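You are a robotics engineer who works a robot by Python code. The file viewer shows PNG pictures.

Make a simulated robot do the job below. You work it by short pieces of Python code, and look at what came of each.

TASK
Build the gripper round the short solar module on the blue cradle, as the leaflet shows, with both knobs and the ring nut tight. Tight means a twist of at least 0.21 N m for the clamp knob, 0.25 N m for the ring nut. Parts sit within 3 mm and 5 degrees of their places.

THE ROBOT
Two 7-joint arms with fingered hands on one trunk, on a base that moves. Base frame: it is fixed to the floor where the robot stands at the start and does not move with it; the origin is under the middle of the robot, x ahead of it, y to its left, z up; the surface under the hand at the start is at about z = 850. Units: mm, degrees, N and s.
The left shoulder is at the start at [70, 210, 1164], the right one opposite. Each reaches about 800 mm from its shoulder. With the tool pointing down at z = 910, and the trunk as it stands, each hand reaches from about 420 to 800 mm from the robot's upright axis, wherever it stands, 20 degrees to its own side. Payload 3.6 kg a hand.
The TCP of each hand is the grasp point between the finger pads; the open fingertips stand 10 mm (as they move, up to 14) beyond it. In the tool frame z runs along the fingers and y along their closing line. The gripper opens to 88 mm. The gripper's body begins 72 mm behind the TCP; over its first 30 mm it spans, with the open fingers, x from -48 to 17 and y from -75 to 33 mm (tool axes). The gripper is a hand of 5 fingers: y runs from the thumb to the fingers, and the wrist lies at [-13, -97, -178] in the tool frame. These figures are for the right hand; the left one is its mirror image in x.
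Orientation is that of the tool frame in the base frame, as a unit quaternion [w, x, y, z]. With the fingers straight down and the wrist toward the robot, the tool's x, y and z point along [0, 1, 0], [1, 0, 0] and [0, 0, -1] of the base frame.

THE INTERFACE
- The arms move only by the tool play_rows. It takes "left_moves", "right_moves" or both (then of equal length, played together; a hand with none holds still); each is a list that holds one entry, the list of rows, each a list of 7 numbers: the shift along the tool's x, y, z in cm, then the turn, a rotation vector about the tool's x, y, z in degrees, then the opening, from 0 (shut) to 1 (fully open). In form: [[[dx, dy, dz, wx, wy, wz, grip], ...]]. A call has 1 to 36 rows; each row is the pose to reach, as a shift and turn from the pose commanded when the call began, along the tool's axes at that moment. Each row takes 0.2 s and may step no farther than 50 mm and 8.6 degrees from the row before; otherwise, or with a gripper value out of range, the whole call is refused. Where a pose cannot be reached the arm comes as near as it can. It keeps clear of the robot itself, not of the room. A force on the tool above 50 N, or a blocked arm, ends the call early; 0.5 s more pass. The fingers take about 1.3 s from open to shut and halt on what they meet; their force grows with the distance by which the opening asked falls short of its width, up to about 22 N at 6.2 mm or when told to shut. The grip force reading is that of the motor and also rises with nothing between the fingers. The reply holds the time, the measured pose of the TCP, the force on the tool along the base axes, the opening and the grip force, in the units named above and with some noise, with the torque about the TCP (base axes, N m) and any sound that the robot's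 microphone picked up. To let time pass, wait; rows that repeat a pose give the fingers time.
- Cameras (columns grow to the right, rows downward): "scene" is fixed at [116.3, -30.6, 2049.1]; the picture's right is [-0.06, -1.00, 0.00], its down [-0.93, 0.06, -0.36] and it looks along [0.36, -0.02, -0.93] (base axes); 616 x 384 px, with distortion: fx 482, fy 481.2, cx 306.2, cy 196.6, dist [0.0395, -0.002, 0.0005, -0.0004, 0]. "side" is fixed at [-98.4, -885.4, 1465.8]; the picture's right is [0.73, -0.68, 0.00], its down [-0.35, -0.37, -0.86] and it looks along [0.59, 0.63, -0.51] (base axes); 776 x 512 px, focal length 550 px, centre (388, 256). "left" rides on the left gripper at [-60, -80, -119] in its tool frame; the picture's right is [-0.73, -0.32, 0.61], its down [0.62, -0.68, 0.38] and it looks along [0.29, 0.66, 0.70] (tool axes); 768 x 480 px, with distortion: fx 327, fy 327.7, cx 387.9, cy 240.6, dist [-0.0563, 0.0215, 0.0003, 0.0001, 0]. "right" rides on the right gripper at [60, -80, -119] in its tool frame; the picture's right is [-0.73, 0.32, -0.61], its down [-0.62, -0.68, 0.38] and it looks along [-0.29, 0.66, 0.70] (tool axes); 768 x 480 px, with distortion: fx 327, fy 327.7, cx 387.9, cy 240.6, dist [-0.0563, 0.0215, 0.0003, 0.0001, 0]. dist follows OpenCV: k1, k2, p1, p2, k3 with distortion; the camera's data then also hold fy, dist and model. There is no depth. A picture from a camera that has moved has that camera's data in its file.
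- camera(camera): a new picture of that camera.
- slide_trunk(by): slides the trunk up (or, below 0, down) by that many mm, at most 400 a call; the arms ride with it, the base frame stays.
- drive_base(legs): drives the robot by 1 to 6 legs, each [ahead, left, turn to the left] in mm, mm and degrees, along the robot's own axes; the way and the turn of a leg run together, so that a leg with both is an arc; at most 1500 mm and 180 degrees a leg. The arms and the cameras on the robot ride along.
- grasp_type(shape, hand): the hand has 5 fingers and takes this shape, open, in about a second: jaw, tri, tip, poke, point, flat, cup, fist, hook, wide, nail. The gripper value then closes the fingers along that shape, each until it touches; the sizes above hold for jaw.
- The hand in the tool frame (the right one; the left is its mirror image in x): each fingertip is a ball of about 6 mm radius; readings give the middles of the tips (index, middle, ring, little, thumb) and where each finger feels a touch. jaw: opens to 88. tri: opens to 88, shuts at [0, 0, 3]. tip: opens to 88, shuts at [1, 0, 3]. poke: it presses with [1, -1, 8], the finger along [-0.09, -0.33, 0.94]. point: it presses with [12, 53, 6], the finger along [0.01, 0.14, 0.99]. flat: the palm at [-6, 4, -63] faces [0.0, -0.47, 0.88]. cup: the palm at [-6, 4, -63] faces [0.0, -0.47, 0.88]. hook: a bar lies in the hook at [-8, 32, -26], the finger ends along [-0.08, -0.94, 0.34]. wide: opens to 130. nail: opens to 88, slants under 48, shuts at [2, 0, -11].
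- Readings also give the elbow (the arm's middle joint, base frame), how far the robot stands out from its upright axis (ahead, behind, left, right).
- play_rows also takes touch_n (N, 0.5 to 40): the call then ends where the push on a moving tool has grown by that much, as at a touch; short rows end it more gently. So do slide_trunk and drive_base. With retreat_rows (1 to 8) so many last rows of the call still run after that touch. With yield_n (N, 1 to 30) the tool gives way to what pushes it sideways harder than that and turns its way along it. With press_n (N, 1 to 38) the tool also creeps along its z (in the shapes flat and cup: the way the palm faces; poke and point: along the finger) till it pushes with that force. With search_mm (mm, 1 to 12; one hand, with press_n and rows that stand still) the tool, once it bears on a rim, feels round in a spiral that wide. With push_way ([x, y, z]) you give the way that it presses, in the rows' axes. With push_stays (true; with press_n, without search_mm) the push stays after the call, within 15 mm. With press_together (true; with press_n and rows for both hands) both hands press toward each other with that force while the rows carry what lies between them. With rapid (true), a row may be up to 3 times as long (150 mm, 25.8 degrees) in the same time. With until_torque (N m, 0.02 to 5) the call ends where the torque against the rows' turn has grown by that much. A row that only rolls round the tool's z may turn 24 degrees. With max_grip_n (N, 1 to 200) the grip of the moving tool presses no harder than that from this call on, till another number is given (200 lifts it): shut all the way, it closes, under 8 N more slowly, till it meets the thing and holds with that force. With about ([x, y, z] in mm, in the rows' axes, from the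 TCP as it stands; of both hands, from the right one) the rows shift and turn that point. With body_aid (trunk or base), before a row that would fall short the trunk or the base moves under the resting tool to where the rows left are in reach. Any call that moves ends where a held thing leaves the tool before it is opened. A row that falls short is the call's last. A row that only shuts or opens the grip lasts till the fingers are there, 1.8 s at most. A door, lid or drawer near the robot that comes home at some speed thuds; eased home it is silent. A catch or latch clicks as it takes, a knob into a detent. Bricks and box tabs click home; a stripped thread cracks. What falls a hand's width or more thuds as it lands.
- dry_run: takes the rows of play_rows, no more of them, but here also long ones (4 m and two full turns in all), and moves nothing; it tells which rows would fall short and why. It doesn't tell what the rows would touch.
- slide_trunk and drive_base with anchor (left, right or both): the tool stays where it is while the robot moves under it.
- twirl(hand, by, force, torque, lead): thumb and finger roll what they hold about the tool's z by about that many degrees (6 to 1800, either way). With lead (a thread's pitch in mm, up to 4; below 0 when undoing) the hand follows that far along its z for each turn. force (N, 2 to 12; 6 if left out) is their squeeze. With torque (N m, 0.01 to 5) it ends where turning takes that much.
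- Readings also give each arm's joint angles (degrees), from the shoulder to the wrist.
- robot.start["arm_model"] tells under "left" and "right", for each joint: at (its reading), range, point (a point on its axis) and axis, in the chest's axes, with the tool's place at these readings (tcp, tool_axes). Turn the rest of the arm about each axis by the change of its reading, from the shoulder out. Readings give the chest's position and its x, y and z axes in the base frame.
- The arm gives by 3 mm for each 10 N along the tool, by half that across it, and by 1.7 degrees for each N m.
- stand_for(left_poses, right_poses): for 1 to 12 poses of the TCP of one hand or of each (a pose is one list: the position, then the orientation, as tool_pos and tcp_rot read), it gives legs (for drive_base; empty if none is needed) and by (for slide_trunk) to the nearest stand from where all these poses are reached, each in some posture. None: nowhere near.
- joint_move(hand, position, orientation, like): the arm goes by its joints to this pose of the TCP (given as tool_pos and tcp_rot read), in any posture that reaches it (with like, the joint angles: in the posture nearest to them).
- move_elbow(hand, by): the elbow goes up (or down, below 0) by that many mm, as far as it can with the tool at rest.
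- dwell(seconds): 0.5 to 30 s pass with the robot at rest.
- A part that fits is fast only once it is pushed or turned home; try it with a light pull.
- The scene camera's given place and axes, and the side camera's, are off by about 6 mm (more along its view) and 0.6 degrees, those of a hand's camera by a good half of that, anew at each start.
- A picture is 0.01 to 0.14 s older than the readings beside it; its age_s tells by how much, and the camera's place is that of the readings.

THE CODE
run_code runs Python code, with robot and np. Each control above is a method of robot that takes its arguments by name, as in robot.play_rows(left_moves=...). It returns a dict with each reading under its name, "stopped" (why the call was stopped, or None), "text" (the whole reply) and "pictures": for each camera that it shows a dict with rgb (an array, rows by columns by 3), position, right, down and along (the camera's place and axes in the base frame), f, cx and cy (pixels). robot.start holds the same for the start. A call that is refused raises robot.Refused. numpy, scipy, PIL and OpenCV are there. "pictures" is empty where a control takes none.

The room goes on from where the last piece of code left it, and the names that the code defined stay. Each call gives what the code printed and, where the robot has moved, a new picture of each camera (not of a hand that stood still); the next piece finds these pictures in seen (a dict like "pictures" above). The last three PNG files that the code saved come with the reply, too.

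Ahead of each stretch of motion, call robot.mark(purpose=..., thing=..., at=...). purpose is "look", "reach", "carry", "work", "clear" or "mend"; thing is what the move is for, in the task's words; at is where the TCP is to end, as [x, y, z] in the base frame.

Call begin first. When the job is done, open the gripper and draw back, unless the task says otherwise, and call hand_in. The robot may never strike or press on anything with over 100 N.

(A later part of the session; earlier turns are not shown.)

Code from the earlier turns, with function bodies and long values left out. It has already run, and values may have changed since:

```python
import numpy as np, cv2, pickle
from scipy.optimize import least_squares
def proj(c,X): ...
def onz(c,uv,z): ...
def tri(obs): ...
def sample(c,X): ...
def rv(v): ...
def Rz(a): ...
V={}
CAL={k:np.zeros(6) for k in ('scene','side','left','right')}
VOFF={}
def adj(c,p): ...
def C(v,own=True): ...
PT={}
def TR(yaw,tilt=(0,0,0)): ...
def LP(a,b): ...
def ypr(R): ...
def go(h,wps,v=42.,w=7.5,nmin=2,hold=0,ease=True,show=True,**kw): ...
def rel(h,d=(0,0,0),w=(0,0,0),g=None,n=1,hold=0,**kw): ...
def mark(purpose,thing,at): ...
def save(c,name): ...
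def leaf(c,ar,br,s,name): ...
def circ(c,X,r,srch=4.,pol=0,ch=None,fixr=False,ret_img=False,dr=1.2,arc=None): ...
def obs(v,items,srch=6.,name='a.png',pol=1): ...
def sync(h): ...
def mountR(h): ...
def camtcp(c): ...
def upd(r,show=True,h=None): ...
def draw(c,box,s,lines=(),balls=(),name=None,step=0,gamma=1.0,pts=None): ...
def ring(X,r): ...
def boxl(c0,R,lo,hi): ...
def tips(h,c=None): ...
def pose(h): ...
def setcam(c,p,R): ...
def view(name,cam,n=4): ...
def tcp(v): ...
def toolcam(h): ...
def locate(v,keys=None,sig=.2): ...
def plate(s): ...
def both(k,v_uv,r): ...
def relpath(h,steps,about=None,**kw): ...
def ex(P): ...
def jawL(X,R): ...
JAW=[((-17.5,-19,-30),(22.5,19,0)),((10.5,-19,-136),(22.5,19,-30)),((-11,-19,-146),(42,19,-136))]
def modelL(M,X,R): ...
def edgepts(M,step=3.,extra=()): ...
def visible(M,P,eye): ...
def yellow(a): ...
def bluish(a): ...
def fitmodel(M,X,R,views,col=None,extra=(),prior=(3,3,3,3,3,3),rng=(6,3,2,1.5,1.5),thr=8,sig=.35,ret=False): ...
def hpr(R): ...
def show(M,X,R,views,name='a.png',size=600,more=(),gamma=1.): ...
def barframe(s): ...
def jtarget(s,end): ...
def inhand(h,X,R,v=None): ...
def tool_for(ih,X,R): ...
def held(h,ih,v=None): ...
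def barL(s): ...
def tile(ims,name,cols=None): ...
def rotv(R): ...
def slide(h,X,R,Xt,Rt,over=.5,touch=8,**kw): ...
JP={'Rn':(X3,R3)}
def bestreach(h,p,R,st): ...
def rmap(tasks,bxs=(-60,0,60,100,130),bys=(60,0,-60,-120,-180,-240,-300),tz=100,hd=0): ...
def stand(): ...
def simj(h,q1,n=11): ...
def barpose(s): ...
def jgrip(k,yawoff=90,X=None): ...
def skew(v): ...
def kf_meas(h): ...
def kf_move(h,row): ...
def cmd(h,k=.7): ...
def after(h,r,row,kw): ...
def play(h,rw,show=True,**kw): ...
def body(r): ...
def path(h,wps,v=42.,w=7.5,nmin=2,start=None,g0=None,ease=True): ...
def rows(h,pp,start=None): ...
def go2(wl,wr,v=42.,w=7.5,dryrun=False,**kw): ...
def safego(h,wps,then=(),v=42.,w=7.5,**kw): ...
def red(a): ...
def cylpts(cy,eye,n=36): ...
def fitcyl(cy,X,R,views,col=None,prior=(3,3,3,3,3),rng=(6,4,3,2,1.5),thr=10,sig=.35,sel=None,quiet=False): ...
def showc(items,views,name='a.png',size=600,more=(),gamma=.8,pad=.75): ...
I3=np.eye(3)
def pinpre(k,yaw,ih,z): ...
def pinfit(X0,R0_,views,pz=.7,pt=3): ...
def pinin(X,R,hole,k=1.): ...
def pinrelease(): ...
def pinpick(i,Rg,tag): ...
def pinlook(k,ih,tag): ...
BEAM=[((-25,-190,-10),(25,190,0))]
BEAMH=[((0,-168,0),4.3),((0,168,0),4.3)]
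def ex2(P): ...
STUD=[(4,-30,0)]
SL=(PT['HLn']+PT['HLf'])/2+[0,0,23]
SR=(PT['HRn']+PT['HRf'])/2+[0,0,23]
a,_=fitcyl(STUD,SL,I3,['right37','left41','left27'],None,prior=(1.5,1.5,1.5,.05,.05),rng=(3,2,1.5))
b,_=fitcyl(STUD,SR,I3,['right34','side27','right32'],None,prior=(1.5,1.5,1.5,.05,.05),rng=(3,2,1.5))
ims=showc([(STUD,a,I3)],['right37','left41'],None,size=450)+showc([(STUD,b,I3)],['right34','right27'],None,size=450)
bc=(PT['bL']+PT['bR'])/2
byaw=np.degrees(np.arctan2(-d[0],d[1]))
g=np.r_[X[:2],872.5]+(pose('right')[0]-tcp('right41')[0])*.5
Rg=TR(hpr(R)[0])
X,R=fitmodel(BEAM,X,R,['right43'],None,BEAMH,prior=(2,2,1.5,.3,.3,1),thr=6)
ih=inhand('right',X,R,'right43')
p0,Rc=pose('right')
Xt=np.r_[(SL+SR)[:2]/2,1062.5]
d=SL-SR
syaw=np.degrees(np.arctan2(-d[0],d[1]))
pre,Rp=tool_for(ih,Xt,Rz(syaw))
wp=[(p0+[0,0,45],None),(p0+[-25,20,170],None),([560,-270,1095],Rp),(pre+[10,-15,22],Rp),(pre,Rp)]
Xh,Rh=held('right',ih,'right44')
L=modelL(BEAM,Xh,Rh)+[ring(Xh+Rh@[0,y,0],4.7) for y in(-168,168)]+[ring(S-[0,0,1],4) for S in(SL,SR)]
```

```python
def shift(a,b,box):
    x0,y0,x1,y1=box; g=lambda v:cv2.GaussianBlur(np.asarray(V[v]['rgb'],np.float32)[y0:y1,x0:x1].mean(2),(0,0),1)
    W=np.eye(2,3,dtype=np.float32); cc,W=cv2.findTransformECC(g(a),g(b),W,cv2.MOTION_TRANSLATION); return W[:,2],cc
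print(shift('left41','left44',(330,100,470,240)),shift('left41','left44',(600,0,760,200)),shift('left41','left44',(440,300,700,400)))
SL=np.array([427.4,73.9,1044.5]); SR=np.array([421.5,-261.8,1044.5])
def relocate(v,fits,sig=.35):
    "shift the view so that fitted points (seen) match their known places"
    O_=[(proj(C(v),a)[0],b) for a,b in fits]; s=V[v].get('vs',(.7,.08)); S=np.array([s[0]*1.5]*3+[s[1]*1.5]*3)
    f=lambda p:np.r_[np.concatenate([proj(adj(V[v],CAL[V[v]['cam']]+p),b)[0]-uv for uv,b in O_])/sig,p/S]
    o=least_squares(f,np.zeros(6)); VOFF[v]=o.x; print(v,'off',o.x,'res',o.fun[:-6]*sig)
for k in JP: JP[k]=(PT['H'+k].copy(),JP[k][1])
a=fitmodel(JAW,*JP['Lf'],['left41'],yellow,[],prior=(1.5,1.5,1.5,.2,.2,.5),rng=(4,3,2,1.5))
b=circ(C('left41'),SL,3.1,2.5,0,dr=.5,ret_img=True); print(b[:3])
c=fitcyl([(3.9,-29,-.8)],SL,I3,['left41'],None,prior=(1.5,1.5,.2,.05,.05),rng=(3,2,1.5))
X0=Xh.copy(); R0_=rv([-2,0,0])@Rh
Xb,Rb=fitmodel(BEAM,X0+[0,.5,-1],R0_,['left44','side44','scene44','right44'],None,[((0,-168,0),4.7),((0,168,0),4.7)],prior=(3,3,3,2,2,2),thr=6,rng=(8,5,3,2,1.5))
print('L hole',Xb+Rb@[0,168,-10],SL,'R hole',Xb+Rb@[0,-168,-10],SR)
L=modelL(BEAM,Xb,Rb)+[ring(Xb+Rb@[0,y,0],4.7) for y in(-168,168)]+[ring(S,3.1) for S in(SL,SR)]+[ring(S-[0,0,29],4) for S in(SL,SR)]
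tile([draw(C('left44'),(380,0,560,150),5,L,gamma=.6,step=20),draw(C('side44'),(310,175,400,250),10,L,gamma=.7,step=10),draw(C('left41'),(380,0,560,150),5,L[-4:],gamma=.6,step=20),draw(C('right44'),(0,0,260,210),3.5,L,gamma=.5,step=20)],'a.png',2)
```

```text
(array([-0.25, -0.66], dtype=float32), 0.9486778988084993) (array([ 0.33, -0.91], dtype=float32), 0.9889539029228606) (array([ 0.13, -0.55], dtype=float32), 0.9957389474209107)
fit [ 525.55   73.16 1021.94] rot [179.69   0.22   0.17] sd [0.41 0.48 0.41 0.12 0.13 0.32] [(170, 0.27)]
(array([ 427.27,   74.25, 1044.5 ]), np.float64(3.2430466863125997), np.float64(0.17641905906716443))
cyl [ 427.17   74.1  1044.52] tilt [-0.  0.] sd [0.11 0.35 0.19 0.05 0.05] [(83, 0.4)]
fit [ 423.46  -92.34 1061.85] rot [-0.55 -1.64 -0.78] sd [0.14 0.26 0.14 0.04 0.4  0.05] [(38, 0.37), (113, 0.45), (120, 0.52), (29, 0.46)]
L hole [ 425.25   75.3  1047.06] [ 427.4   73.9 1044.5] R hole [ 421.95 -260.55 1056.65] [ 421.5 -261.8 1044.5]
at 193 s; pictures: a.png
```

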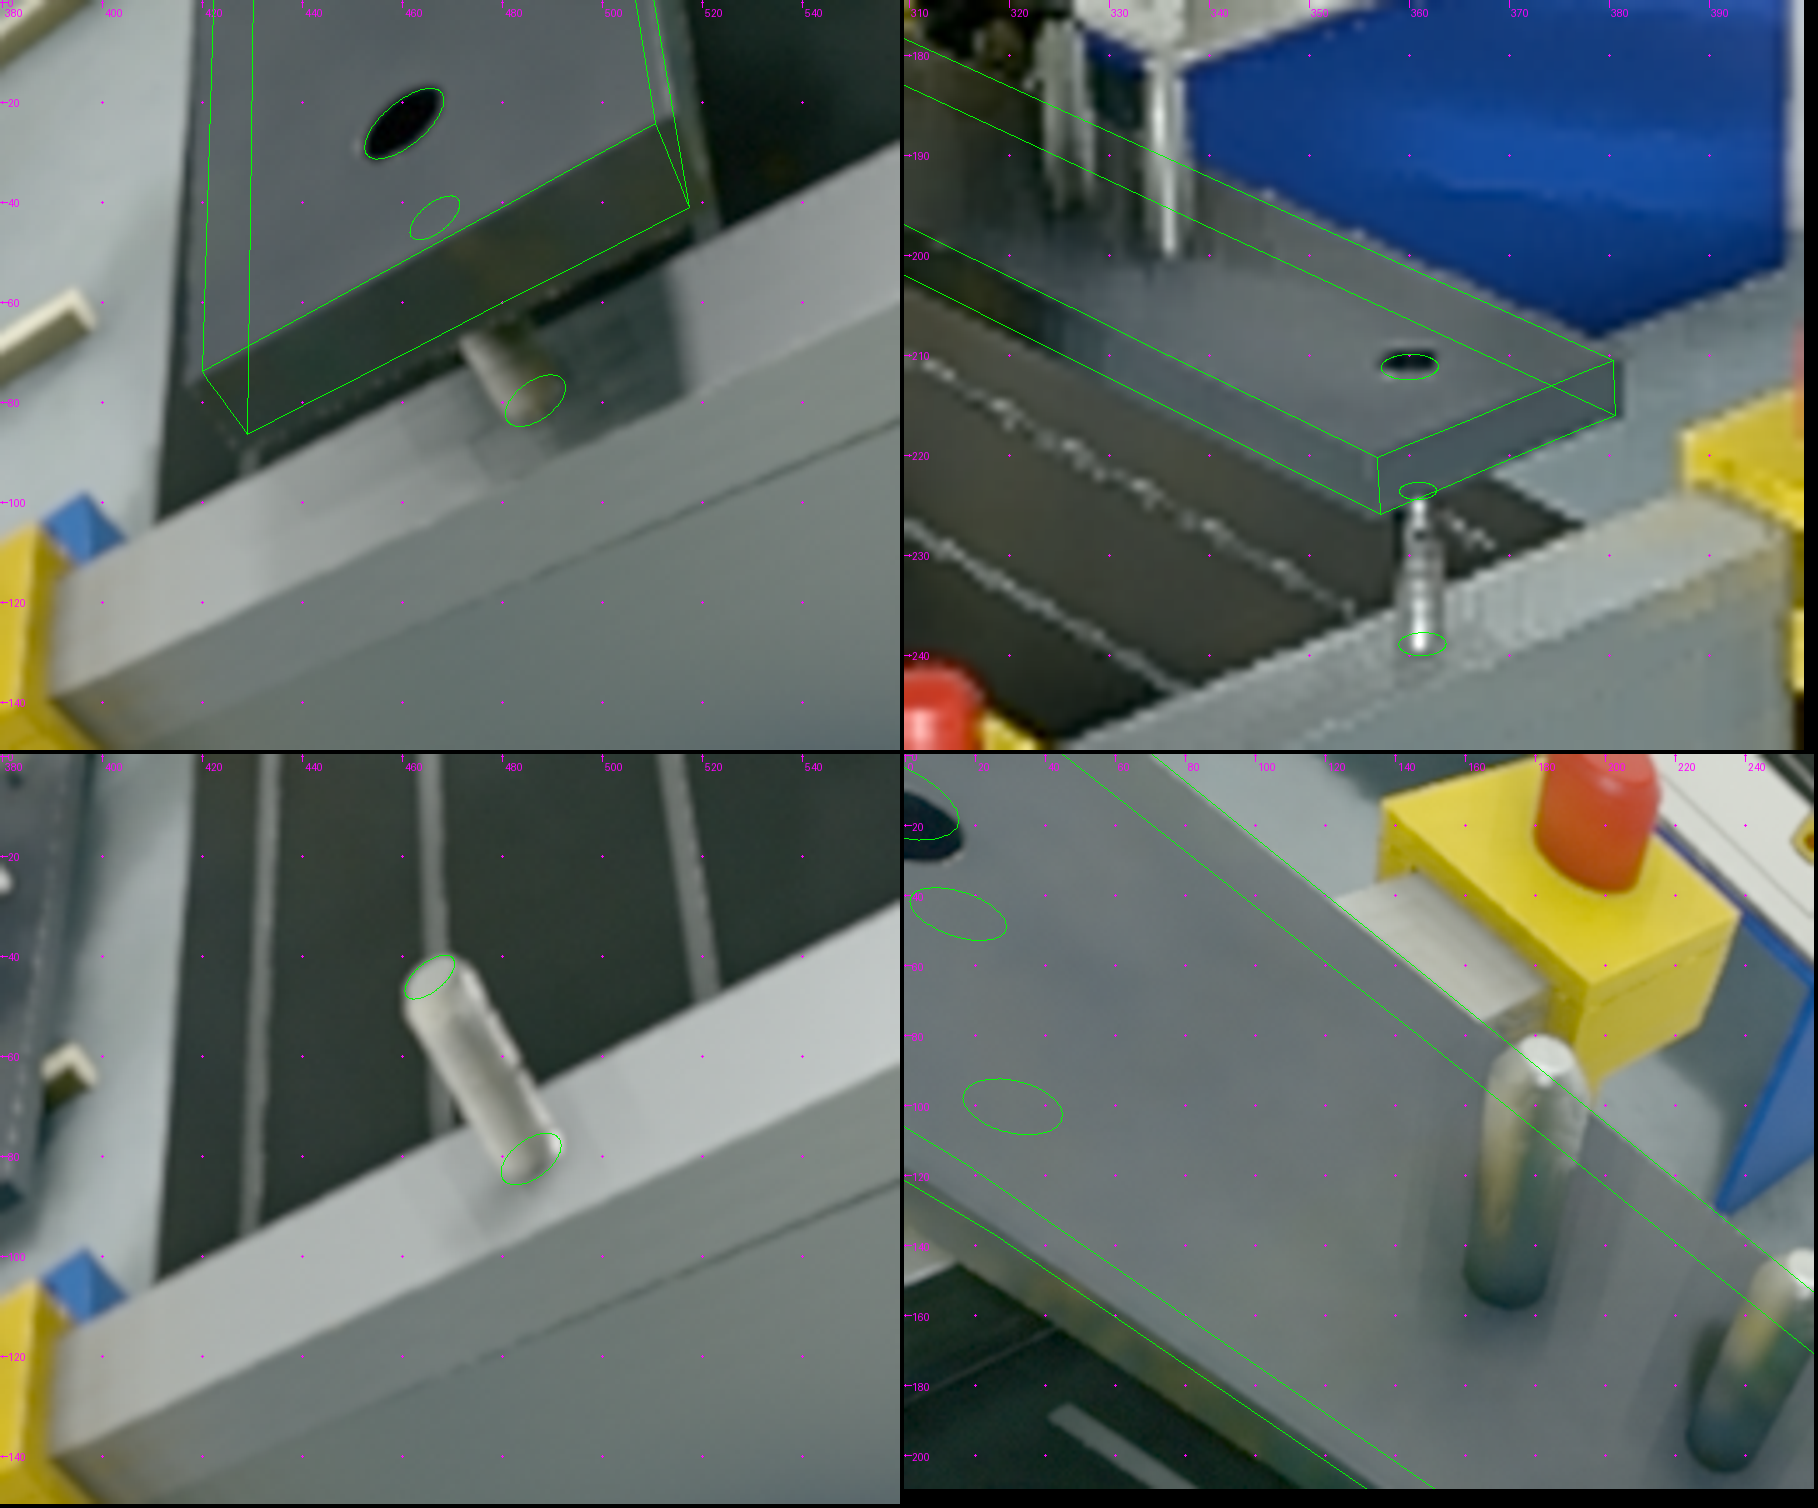

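```python
c=C('right41'); Xr,Rr=(PT['bL']+PT['bR'])/2,Rz(byaw)
def prof(c,X,R,p0,p1,dirv,rng,n=40):
    t=np.linspace(0,1,n)[:,None]; B=np.array(p0)*(1-t)+np.array(p1)*t; s=np.arange(rng[0],rng[1],.1)
    a=sample(c,X+(B[:,None]+np.array(dirv)*s[None,:,None])@R.T).mean(0); g=np.linalg.norm(np.gradient(cv2.GaussianBlur(a[None],(0,0),2)[0],axis=0),axis=1)
    from scipy.signal import find_peaks
    k,_=find_peaks(g,prominence=.1); return [(round(s[i],1),round(float(g[i]),2)) for i in k]
for v in('right41','right42','right3'):
    c=C(v); print(v,'far',prof(c,Xr,Rr,(0,20,0),(0,90,0),(1,0,0),(20,32)),'near',prof(c,Xr,Rr,(0,20,0),(0,90,0),(-1,0,0),(20,40)))
    print('   down',prof(c,Xr,Rr,(-26,20,0),(-26,90,0),(0,0,-1),(-3,18)))
print('end',prof(C('right41'),Xr,Rr,(12,0,0),(24,0,0),(0,1,0),(184,196)),prof(C('right41'),Xr,Rr,(-10,0,0),(20,0,0),(0,-1,0),(184,196)),prof(C('right3'),Xr,Rr,(-20,0,0),(20,0,0),(0,1,0),(184,196)))
print('side down',prof(C('side2'),Xr,Rr,(-26,-180,0),(-26,-150,0),(0,0,-1),(-3,18)),prof(C('side2'),Xr,Rr,(-26,150,0),(-26,180,0),(0,0,-1),(-3,18)))
ims=[]
for y,z,r in((104,36,2.2),(76,36,2.2),(0,30,4)):
    X0=Xr+Rr@[0,y,z]; ob=[]
    for v in('right41','right42'):
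        o=circ(C(v),X0,r,3,0,dr=.6,ret_img=True); ob.append((C(v),o[3])); ims.append(o[4]); print(v,Rr.T@(o[0]-Xr),o[1:3])
    print(Rr.T@(tri(ob)[0]-Xr))
tile(ims,'a.png')
```

```text
right41 far [(np.float64(22.1), 0.72), (np.float64(26.8), 4.0), (np.float64(28.9), 0.46)] near [(np.float64(24.0), 0.25), (np.float64(26.1), 3.44), (np.float64(27.0), 1.31), (np.float64(28.9), 0.25), (np.float64(30.0), 3.49), (np.float64(32.1), 1.01), (np.float64(34.3), 1.15), (np.float64(37.7), 0.91)]
   down [(np.float64(0.6), 1.29), (np.float64(3.1), 0.6), (np.float64(14.4), 1.11)]
right42 far [(np.float64(23.2), 0.17), (np.float64(26.7), 4.76), (np.float64(29.3), 0.19), (np.float64(31.4), 0.25)] near [(np.float64(22.1), 0.29), (np.float64(26.3), 2.43), (np.float64(27.0), 0.99), (np.float64(30.0), 0.17), (np.float64(31.5), 0.68), (np.float64(35.2), 1.47), (np.float64(36.9), 1.24)]
   down [(np.float64(0.7), 1.34), (np.float64(2.4), 0.59), (np.float64(14.0), 0.41), (np.float64(17.5), 0.22)]
right3 far [(np.float64(26.8), 2.66)] near [(np.float64(24.9), 0.35), (np.float64(27.5), 1.33), (np.float64(38.5), 1.33)]
   down [(np.float64(-1.4), 0.25), (np.float64(2.1), 0.94), (np.float64(17.4), 0.75)]
end [(np.float64(185.2), 0.12), (np.float64(188.7), 1.11), (np.float64(189.8), 8.45), (np.float64(191.0), 1.81), (np.float64(195.3), 1.69)] [(np.float64(186.6), 0.25), (np.float64(189.5), 4.53), (np.float64(192.7), 0.44)] [(np.float64(190.0), 3.33), (np.float64(195.1), 0.26)]
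side down [(np.float64(-1.7), 0.54), (np.float64(1.1), 2.6), (np.float64(3.9), 0.59), (np.float64(6.7), 0.27), (np.float64(12.1), 0.93), (np.float64(15.2), 0.25), (np.float64(17.5), 0.14)] [(np.float64(-2.4), 0.49), (np.float64(1.0), 2.23), (np.float64(4.5), 0.35), (np.float64(8.7), 0.45), (np.float64(12.2), 1.94), (np.float64(15.6), 0.57)]
right41 [ -1.22 103.34  36.  ] (np.float64(2.153844491762988), np.float64(0.14232779600654874))
right42 [ -1.85 102.78  36.  ] (np.float64(1.9957155640698658), np.float64(0.17012236810890008))
[  0.13 103.99  33.78]
right41 [-1.27 75.73 36.  ] (np.float64(2.159872966122756), np.float64(0.12335221382810486))
right42 [-1.89 75.43 36.  ] (np.float64(1.9974333029464486), np.float64(0.15445496766601463))
[-0.11 75.86 34.03]
right41 [-0.28  0.22 30.  ] (np.float64(4.483439302474693), np.float64(0.2109041061108442))
right42 [-2.77  3.41 30.  ] (np.float64(3.893384064965751), np.float64(0.25862014014045553))
[ 6.57 -4.23 18.53]
at 193 s; pictures: a.png
```

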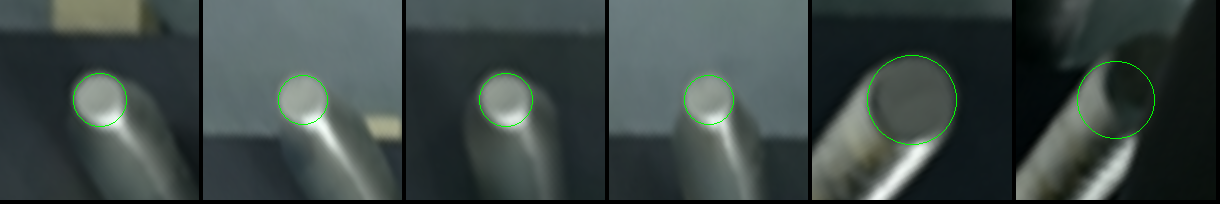

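```python
BEAM=[((-26.2,-190,-12),(26.2,190,0))]; BEAMH=[((0,-168,0),4.7),((0,168,0),4.7),((0,104,34),2.05),((0,76,34),2.05)]
def regright(v):
    fits=[(circ(C(v),PT[k],4.2,3,1)[0],PT[k]) for k in('k1a','k1b')]
    Xj,Rj=fitmodel(JAW[:1],*JP['Lf'],[v],yellow,[],prior=(1.5,1.5,1.5,.2,.2,.5),rng=(4,3,2,1.5))
    fits+=[(Xj+Rj@q,JP['Lf'][0]+Rj@q) for q in([20,-19,0],[-17,19,0])]
    relocate(v,fits)
def regleft(v):
    s=shift('left41',v,(600,0,760,200))[0]*.4+shift('left41',v,(440,300,700,400))[0]*.3+shift('left41',v,(330,110,420,200))[0]*.3
    c41=C('left41'); P_=np.array([SL,SL-[0,0,30],JP['Lf'][0],[430,90,880],[350,90,1000]]); uv=proj(c41,P_)+s
    relocate(v,[(onz(C(v),u,p[2]),p) for u,p in zip(uv,P_)])
relocate('left41',[(np.array([427.2,74.15,1044.5]),SL),(a[0],JP['Lf'][0])])
VOFF.pop('right44',None); regright('right44'); regleft('left44')
def beamfit(n,X0,R0_):
    Xb,Rb=fitmodel(BEAM,X0,R0_,['left'+n,'side'+n,'scene'+n,'right'+n],None,BEAMH,prior=(3,3,3,2,2,2),thr=6,rng=(8,5,3,2,1.5,1.5))
    print('L hole',Xb+Rb@[0,168,-12]-SL,'R hole',Xb+Rb@[0,-168,-12]-SR)
    L=modelL(BEAM,Xb,Rb)+[ring(Xb+Rb@np.array(c0),r) for c0,r in BEAMH]+[ring(S,3.1) for S in(SL,SR)]+[ring(S-[0,0,29],4) for S in(SL,SR)]
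    tile([draw(C('left'+n),(380,0,560,150),5,L,gamma=.6),draw(C('side'+n),(310,175,400,250),10,L,gamma=.7),draw(C('scene'+n),(225,205,295,260),13,L,gamma=.6),draw(C('right'+n),(0,0,290,210),3.1,L,gamma=.5)],'a.png',2)
    return Xb,Rb
Xb,Rb=beamfit('44',Xb,Rb)
```

```text
left41 off [-0.12 -0.14  0.18 -0.    0.01 -0.01] res [-0.06 -0.02  0.08  0.01]
fit [ 524.87   73.45 1021.58] rot [179.43   0.33  -0.06] sd [0.51 0.29 0.47 0.17 0.18 0.27] [(72, 0.21)]
right44 off [ 0.31 -0.5  -0.16  0.03  0.    0.03] res [-0.09 -0.05  0.06  0.04 -0.01 -0.02  0.05 -0.  ]
left44 off [ 0.31 -0.31 -0.1  -0.04 -0.02  0.02] res [ 0.15 -0.08  0.06 -0.    0.04  0.09 -0.16  0.2  -0.09 -0.12]
fit [ 422.99  -93.04 1062.39] rot [-0.58 -1.99 -0.68] sd [0.13 0.06 0.11 0.04 0.14 0.05] [(60, 0.39), (134, 0.28), (158, 0.38), (84, 0.26)]
L hole [-2.53  0.53  0.07] R hole [-0.1   0.45 11.73]
at 193 s; pictures: a.png
```

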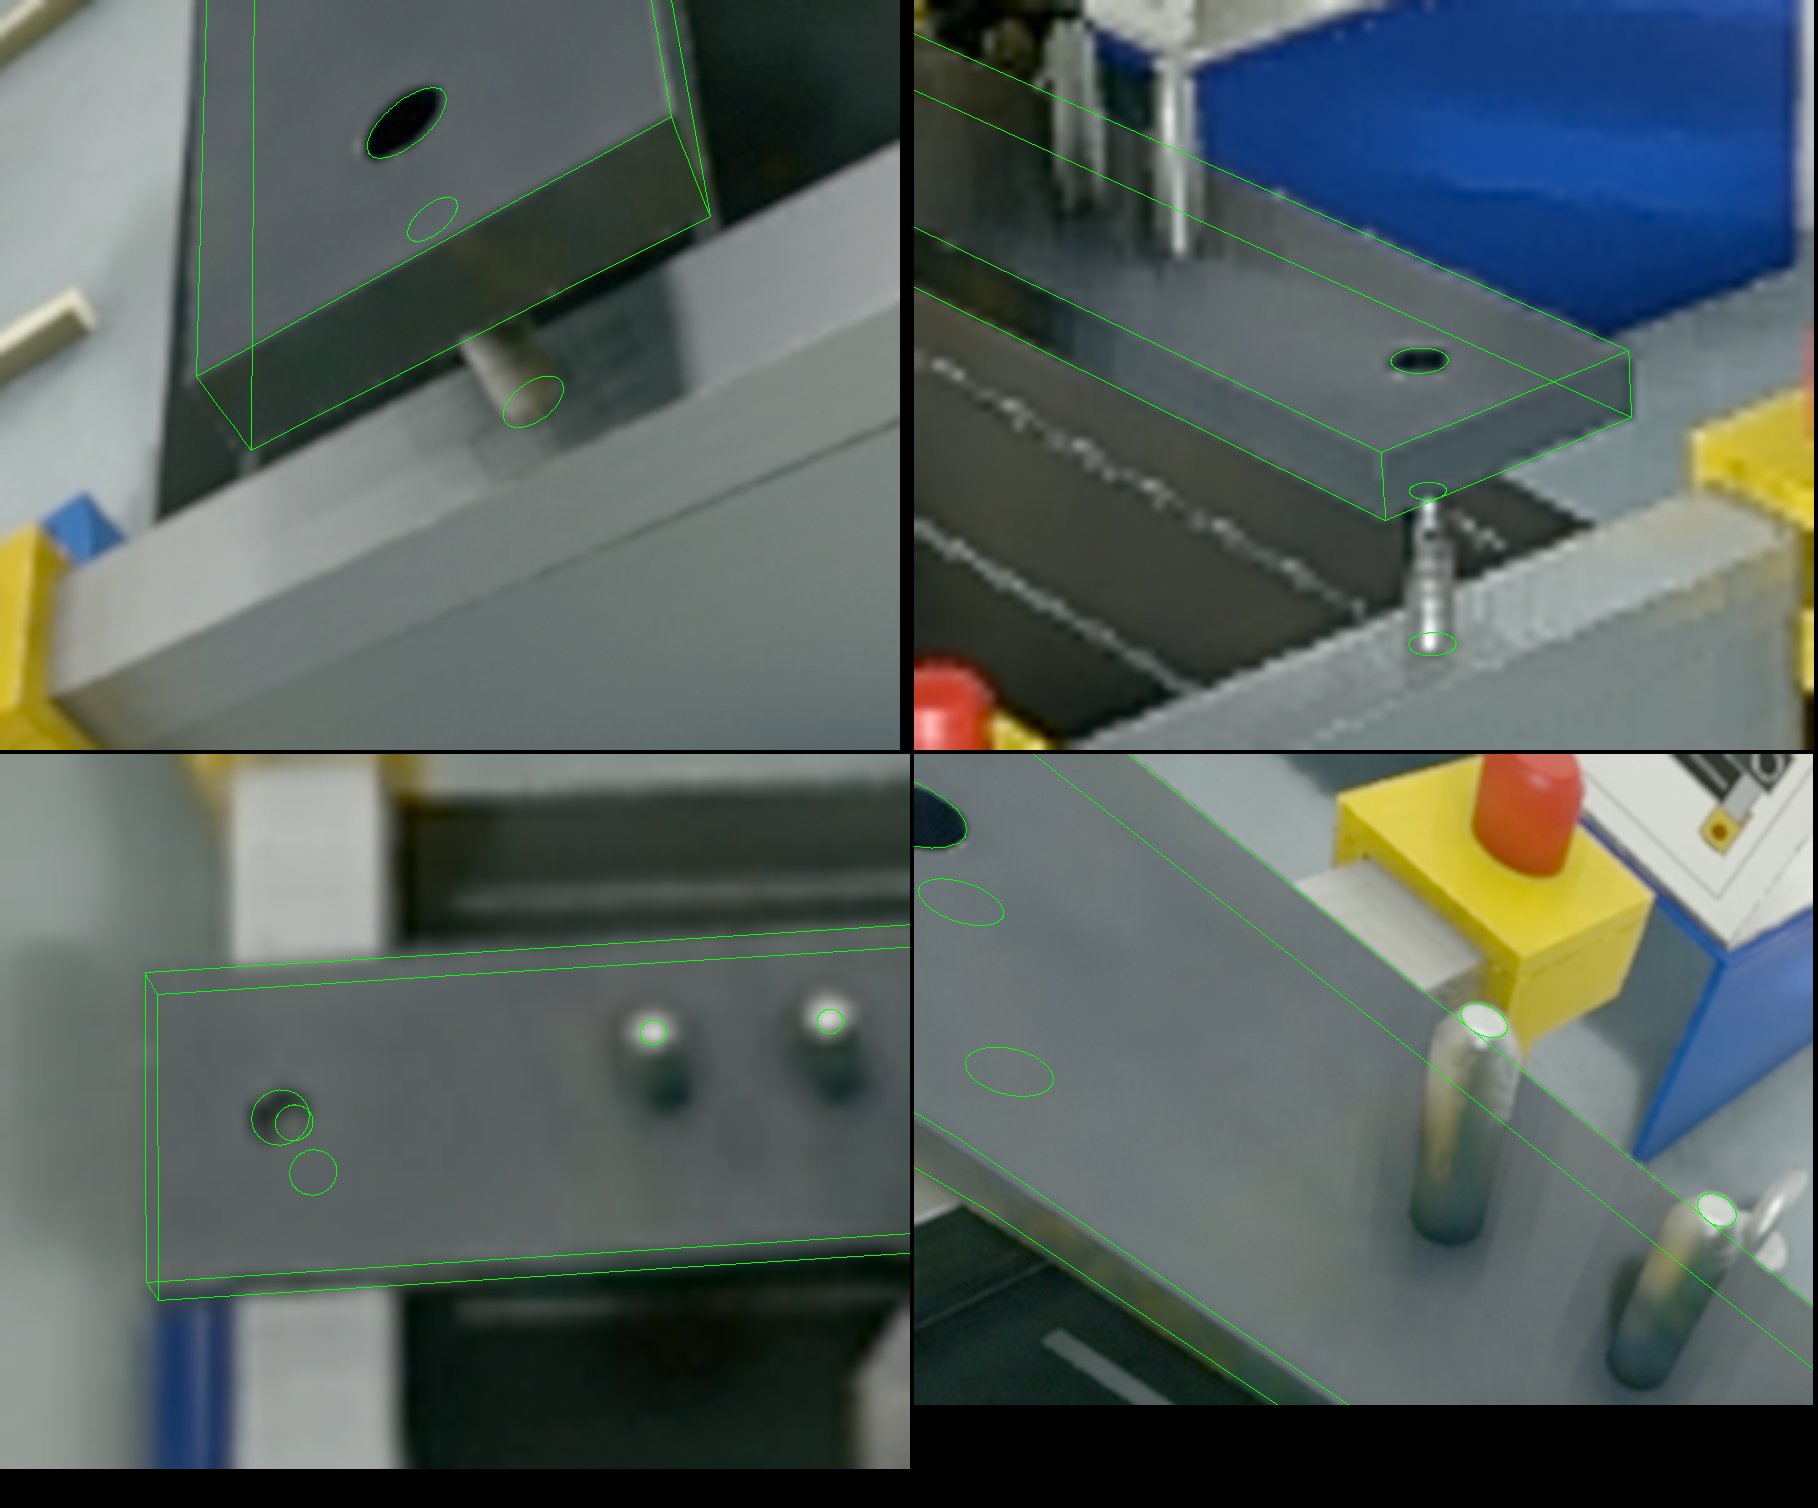

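```python
piv=Xb+Rb@[0,-168,-12]
relpath('right',[([.1,-.5,0],[0,0,-.45]),([.1,-.5,-2],[0,.3,-.45]),([.1,-.5,-5],[0,.6,-.45])],about=piv,touch_n=5)
for k in('right','left','side','scene'): view(k+'45',k,5)
regright('right45'); regleft('left45')
Xb,Rb=beamfit('45',Xb+[1.3,-.5,-5],Rz(-.45)@Rb)
```

```text
t=194.4 stopped=None base=[60.6, -162.7, -0.2] chest z=1200.0
  right [ 423.73  -93.58 1056.13] ypr [-0.97  0.94 -0.19] F [-0.6, -0.3, -7.8] T [0.0, 0.01, 0.0] w 42.1 g 22.1 q [ 134.   -1. -113.  124.   84.  -67.  125.]
   * right_touch [[8.4, 27.0, 3.8], [-7.8, 26.8, 3.1], None, None, [1.0, -27.6, 2.8]]
   * right joints allow a turn about the tool's z of [40.0, -70.0]
  track err right [-0.61  1.44  2.99 -0.22 -0.02  0.11]
fit [ 524.78   74.29 1022.27] rot [179.43   0.31  -0.04] sd [0.59 0.33 0.58 0.17 0.18 0.25] [(68, 0.25)]
right45 off [0.45 0.03 0.6  0.   0.02 0.01] res [ 0.03  0.01 -0.08 -0.07 -0.01  0.    0.07  0.03]
left45 off [ 0.32 -0.2  -0.11 -0.04 -0.03  0.02] res [ 0.16 -0.05  0.05  0.    0.02  0.09 -0.2   0.17 -0.07 -0.12]
fit [ 424.02  -92.35 1057.17] rot [-0.62 -2.53 -0.13] sd [0.11 0.06 0.11 0.04 0.15 0.04] [(64, 0.42), (148, 0.22), (152, 0.46), (79, 0.23)]
L hole [-1.52  1.05 -6.72] R hole [0.72 1.1  8.08]
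at 194 s; pictures: scene, right, side, a.png
```

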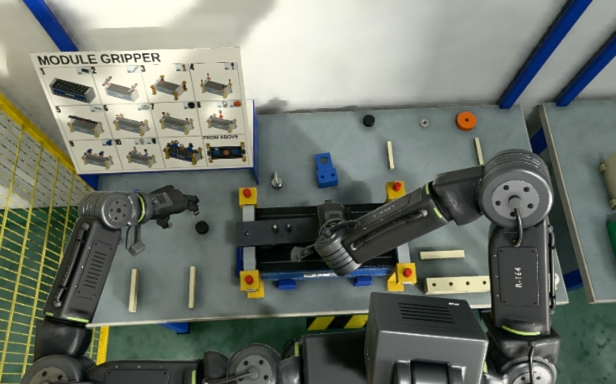

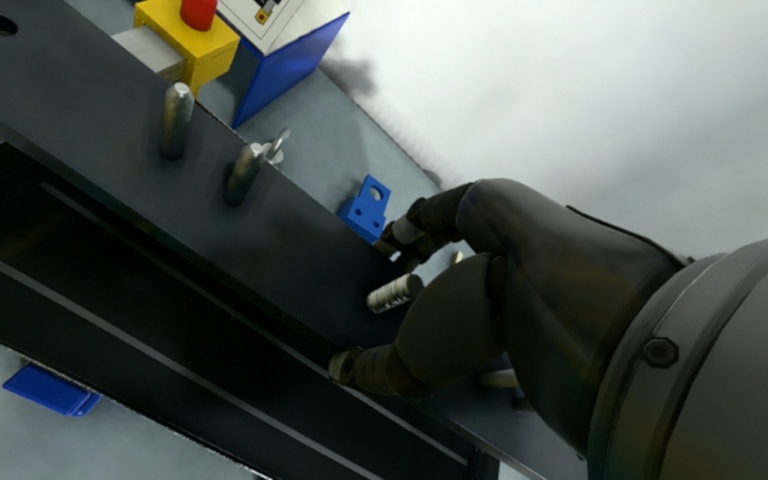

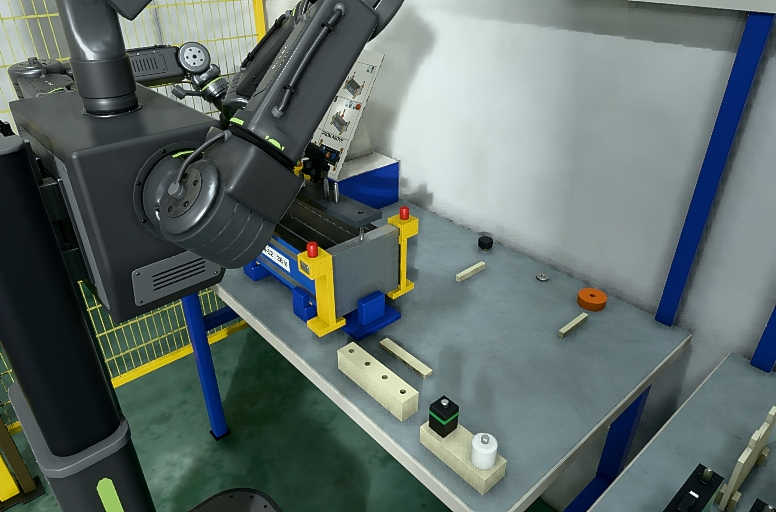

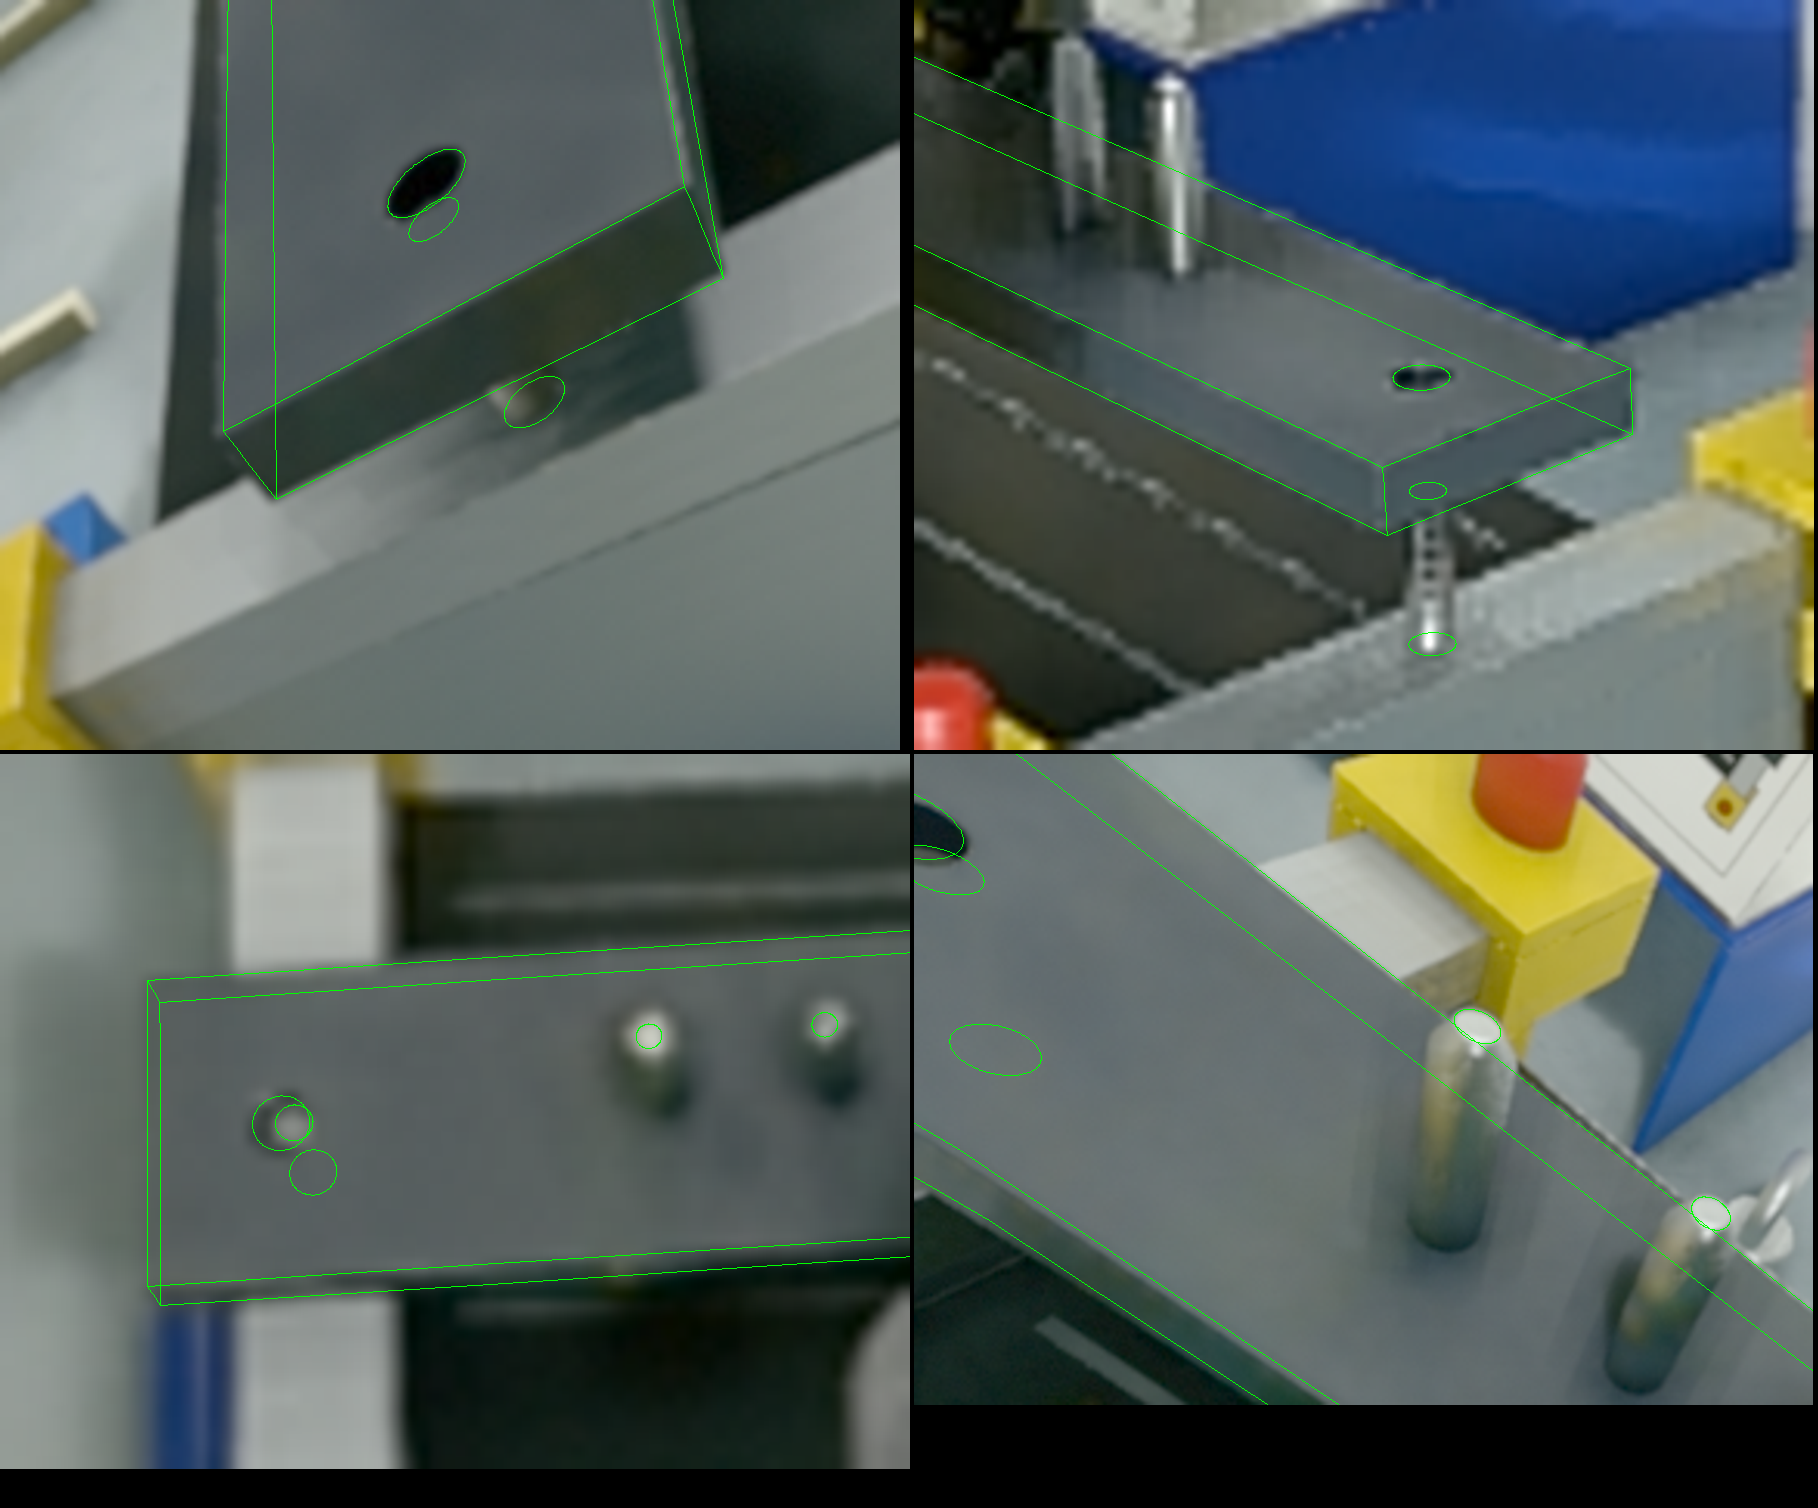

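```python
piv=Xb+Rb@[0,168,-6]
relpath('right',[([-.1,-.8,0],[.5,0,-.08]),([-.1,-.8,0],[1.4,0,-.08]),([-.1,-.8,-1],[2.3,0,-.08]),([-.1,-.8,-3],[2.4,0,-.08])],about=piv,touch_n=5)
for k in('right','left','side','scene'): view(k+'46',k,5)
regright('right46'); regleft('left46')
Xb,Rb=beamfit('46',Xb+[-.3,-.8,-10],rv([2.3,0,0])@Rb)
```

```text
t=195.8 stopped=None base=[60.6, -162.7, -0.2] chest z=1200.0
  right [ 424.11  -94.9  1044.81] ypr [-1.29  1.02  2.21] F [0.4, -0.8, -7.3] T [-0.03, 0.02, 0.03] w 42.1 g 22.3 q [ 133.   -0. -114.  125.   80.  -66.  129.]
   * right_touch [[7.6, 26.1, 4.3], [-7.4, 26.9, 3.8], None, None, [0.6, -27.0, 2.6]]
   * right joints allow a turn about the tool's z of [50.0, -70.0]
  track err right [ 0.28  0.87  0.9  -0.18  0.   -0.17]
fit [ 525.19   73.28 1021.54] rot [179.41   0.29  -0.04] sd [0.57 0.33 0.53 0.17 0.18 0.24] [(69, 0.18)]
right46 off [ 0.03 -0.53 -0.1   0.04 -0.04  0.03] res [-0.12 -0.16  0.    0.09 -0.06 -0.02  0.14  0.03]
left46 off [ 0.29 -0.24 -0.05 -0.04 -0.03  0.02] res [ 0.15 -0.07  0.05 -0.    0.04  0.09 -0.18  0.19 -0.09 -0.13]
fit [ 424.31  -93.99 1046.41] rot [-0.04 -0.13  0.33] sd [0.13 0.11 0.15 0.05 0.21 0.04] [(43, 0.23), (109, 0.38), (150, 0.51), (58, 0.63)]
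L hole [ -3.04   0.08 -10.48] R hole [ 2.62 -0.22 -9.7 ]
at 196 s; pictures: scene, right, side, a.png
```

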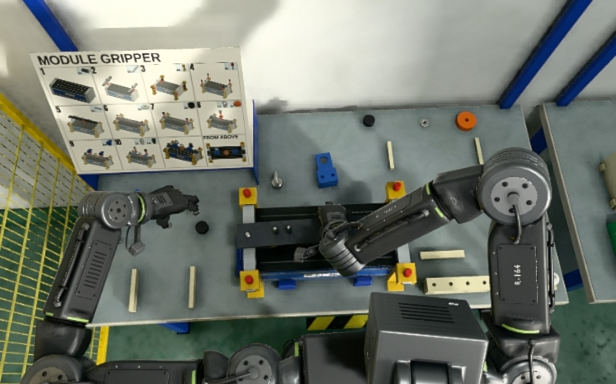

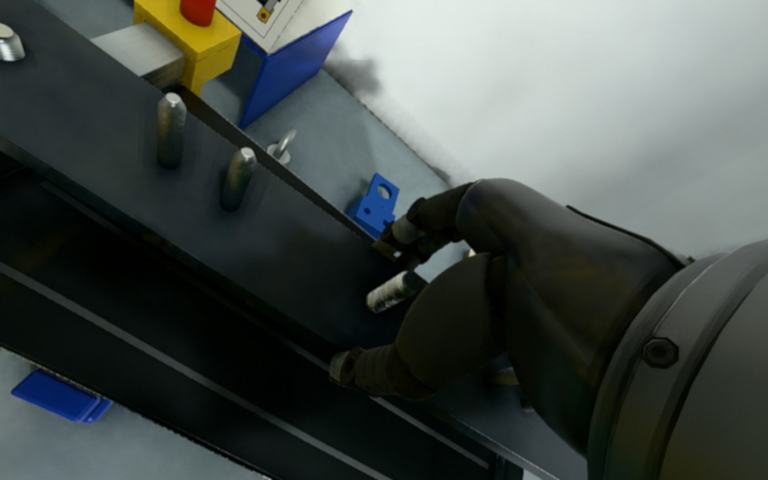

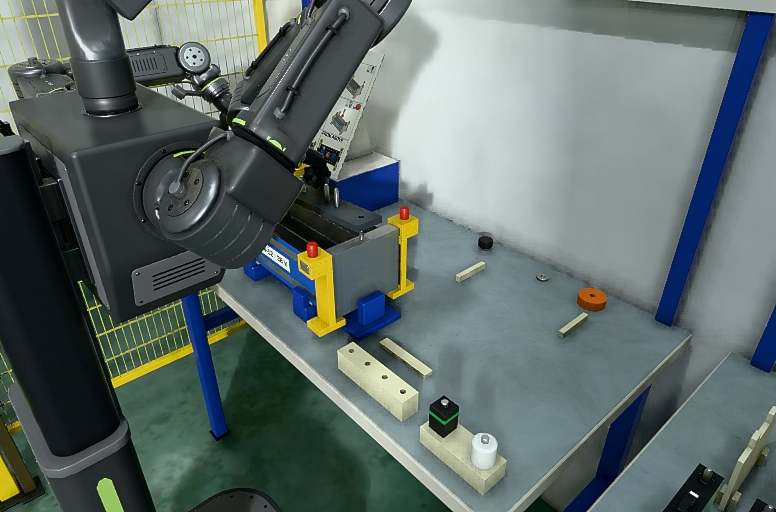

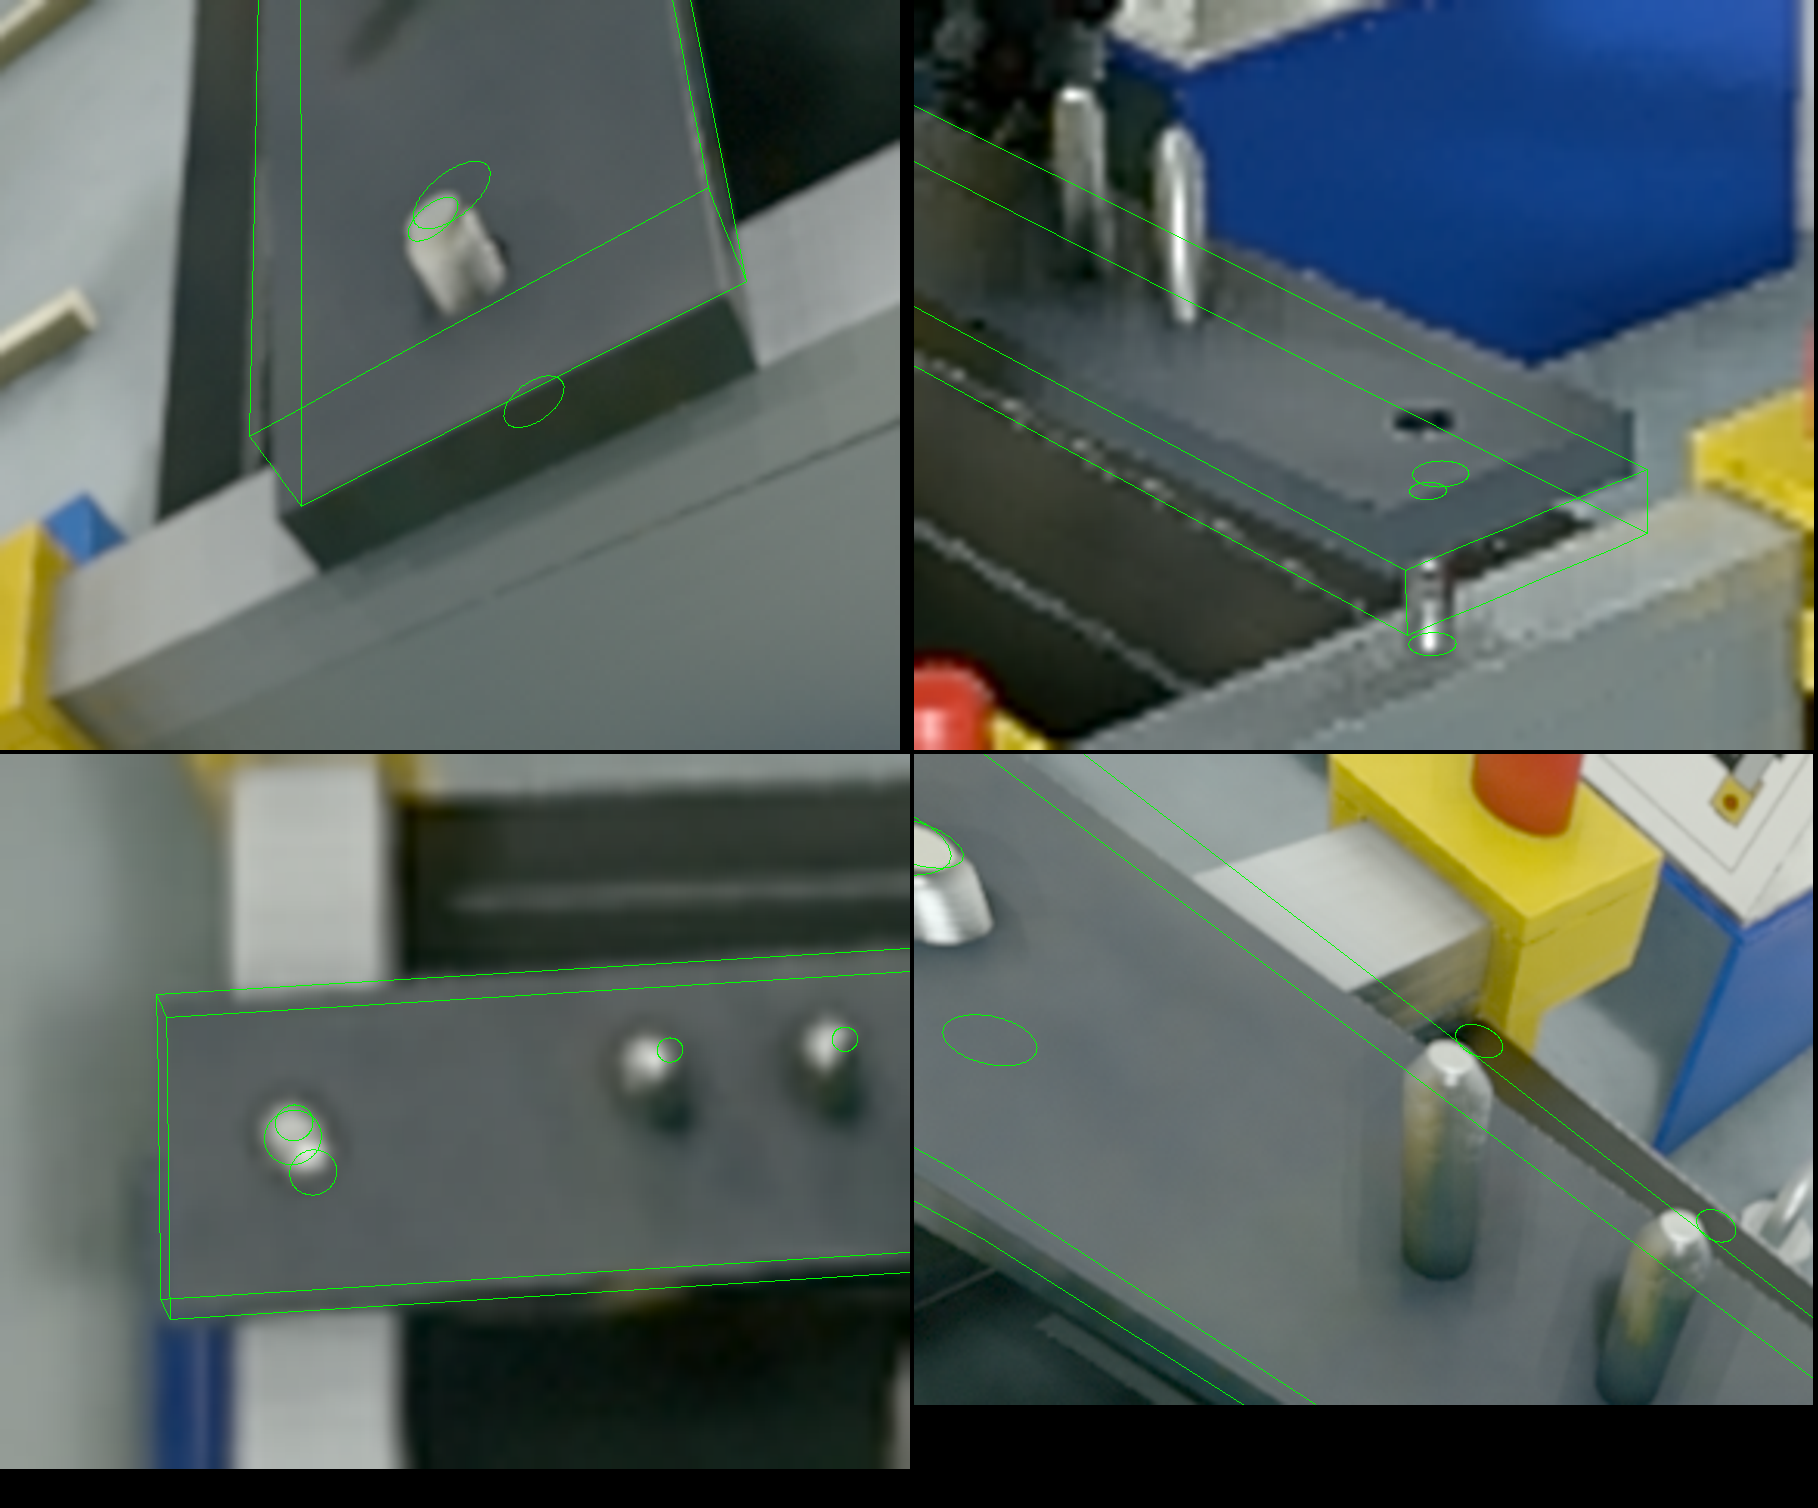

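```python
Xb,Rb=beamfit('46',np.array([424.3,-93.3,1046.]),rv([-3.6,0,0])@Rz(-.7))
tile([draw(C('side46'),(345,205,385,245),20,[ring(Xb+Rb@[0,-168,0],4.7),ring(SR,3.1),ring(SR-[0,0,29],4),ring(SR-[0,0,15],4)],gamma=.7),draw(C('right46'),(440,380,600,480),6,modelL(BEAM,Xb,Rb)+barL('R'),gamma=.5)],'b.png')
```

```text
fit [ 424.42  -92.55 1046.43] rot [-0.78 -3.46 -0.5 ] sd [0.12 0.07 0.12 0.05 0.18 0.05] [(69, 0.52), (116, 0.22), (143, 0.31), (71, 0.24)]
L hole [ -0.54   0.5  -20.17] R hole [0.69 0.84 0.07]
at 196 s; pictures: a.png, b.png
```

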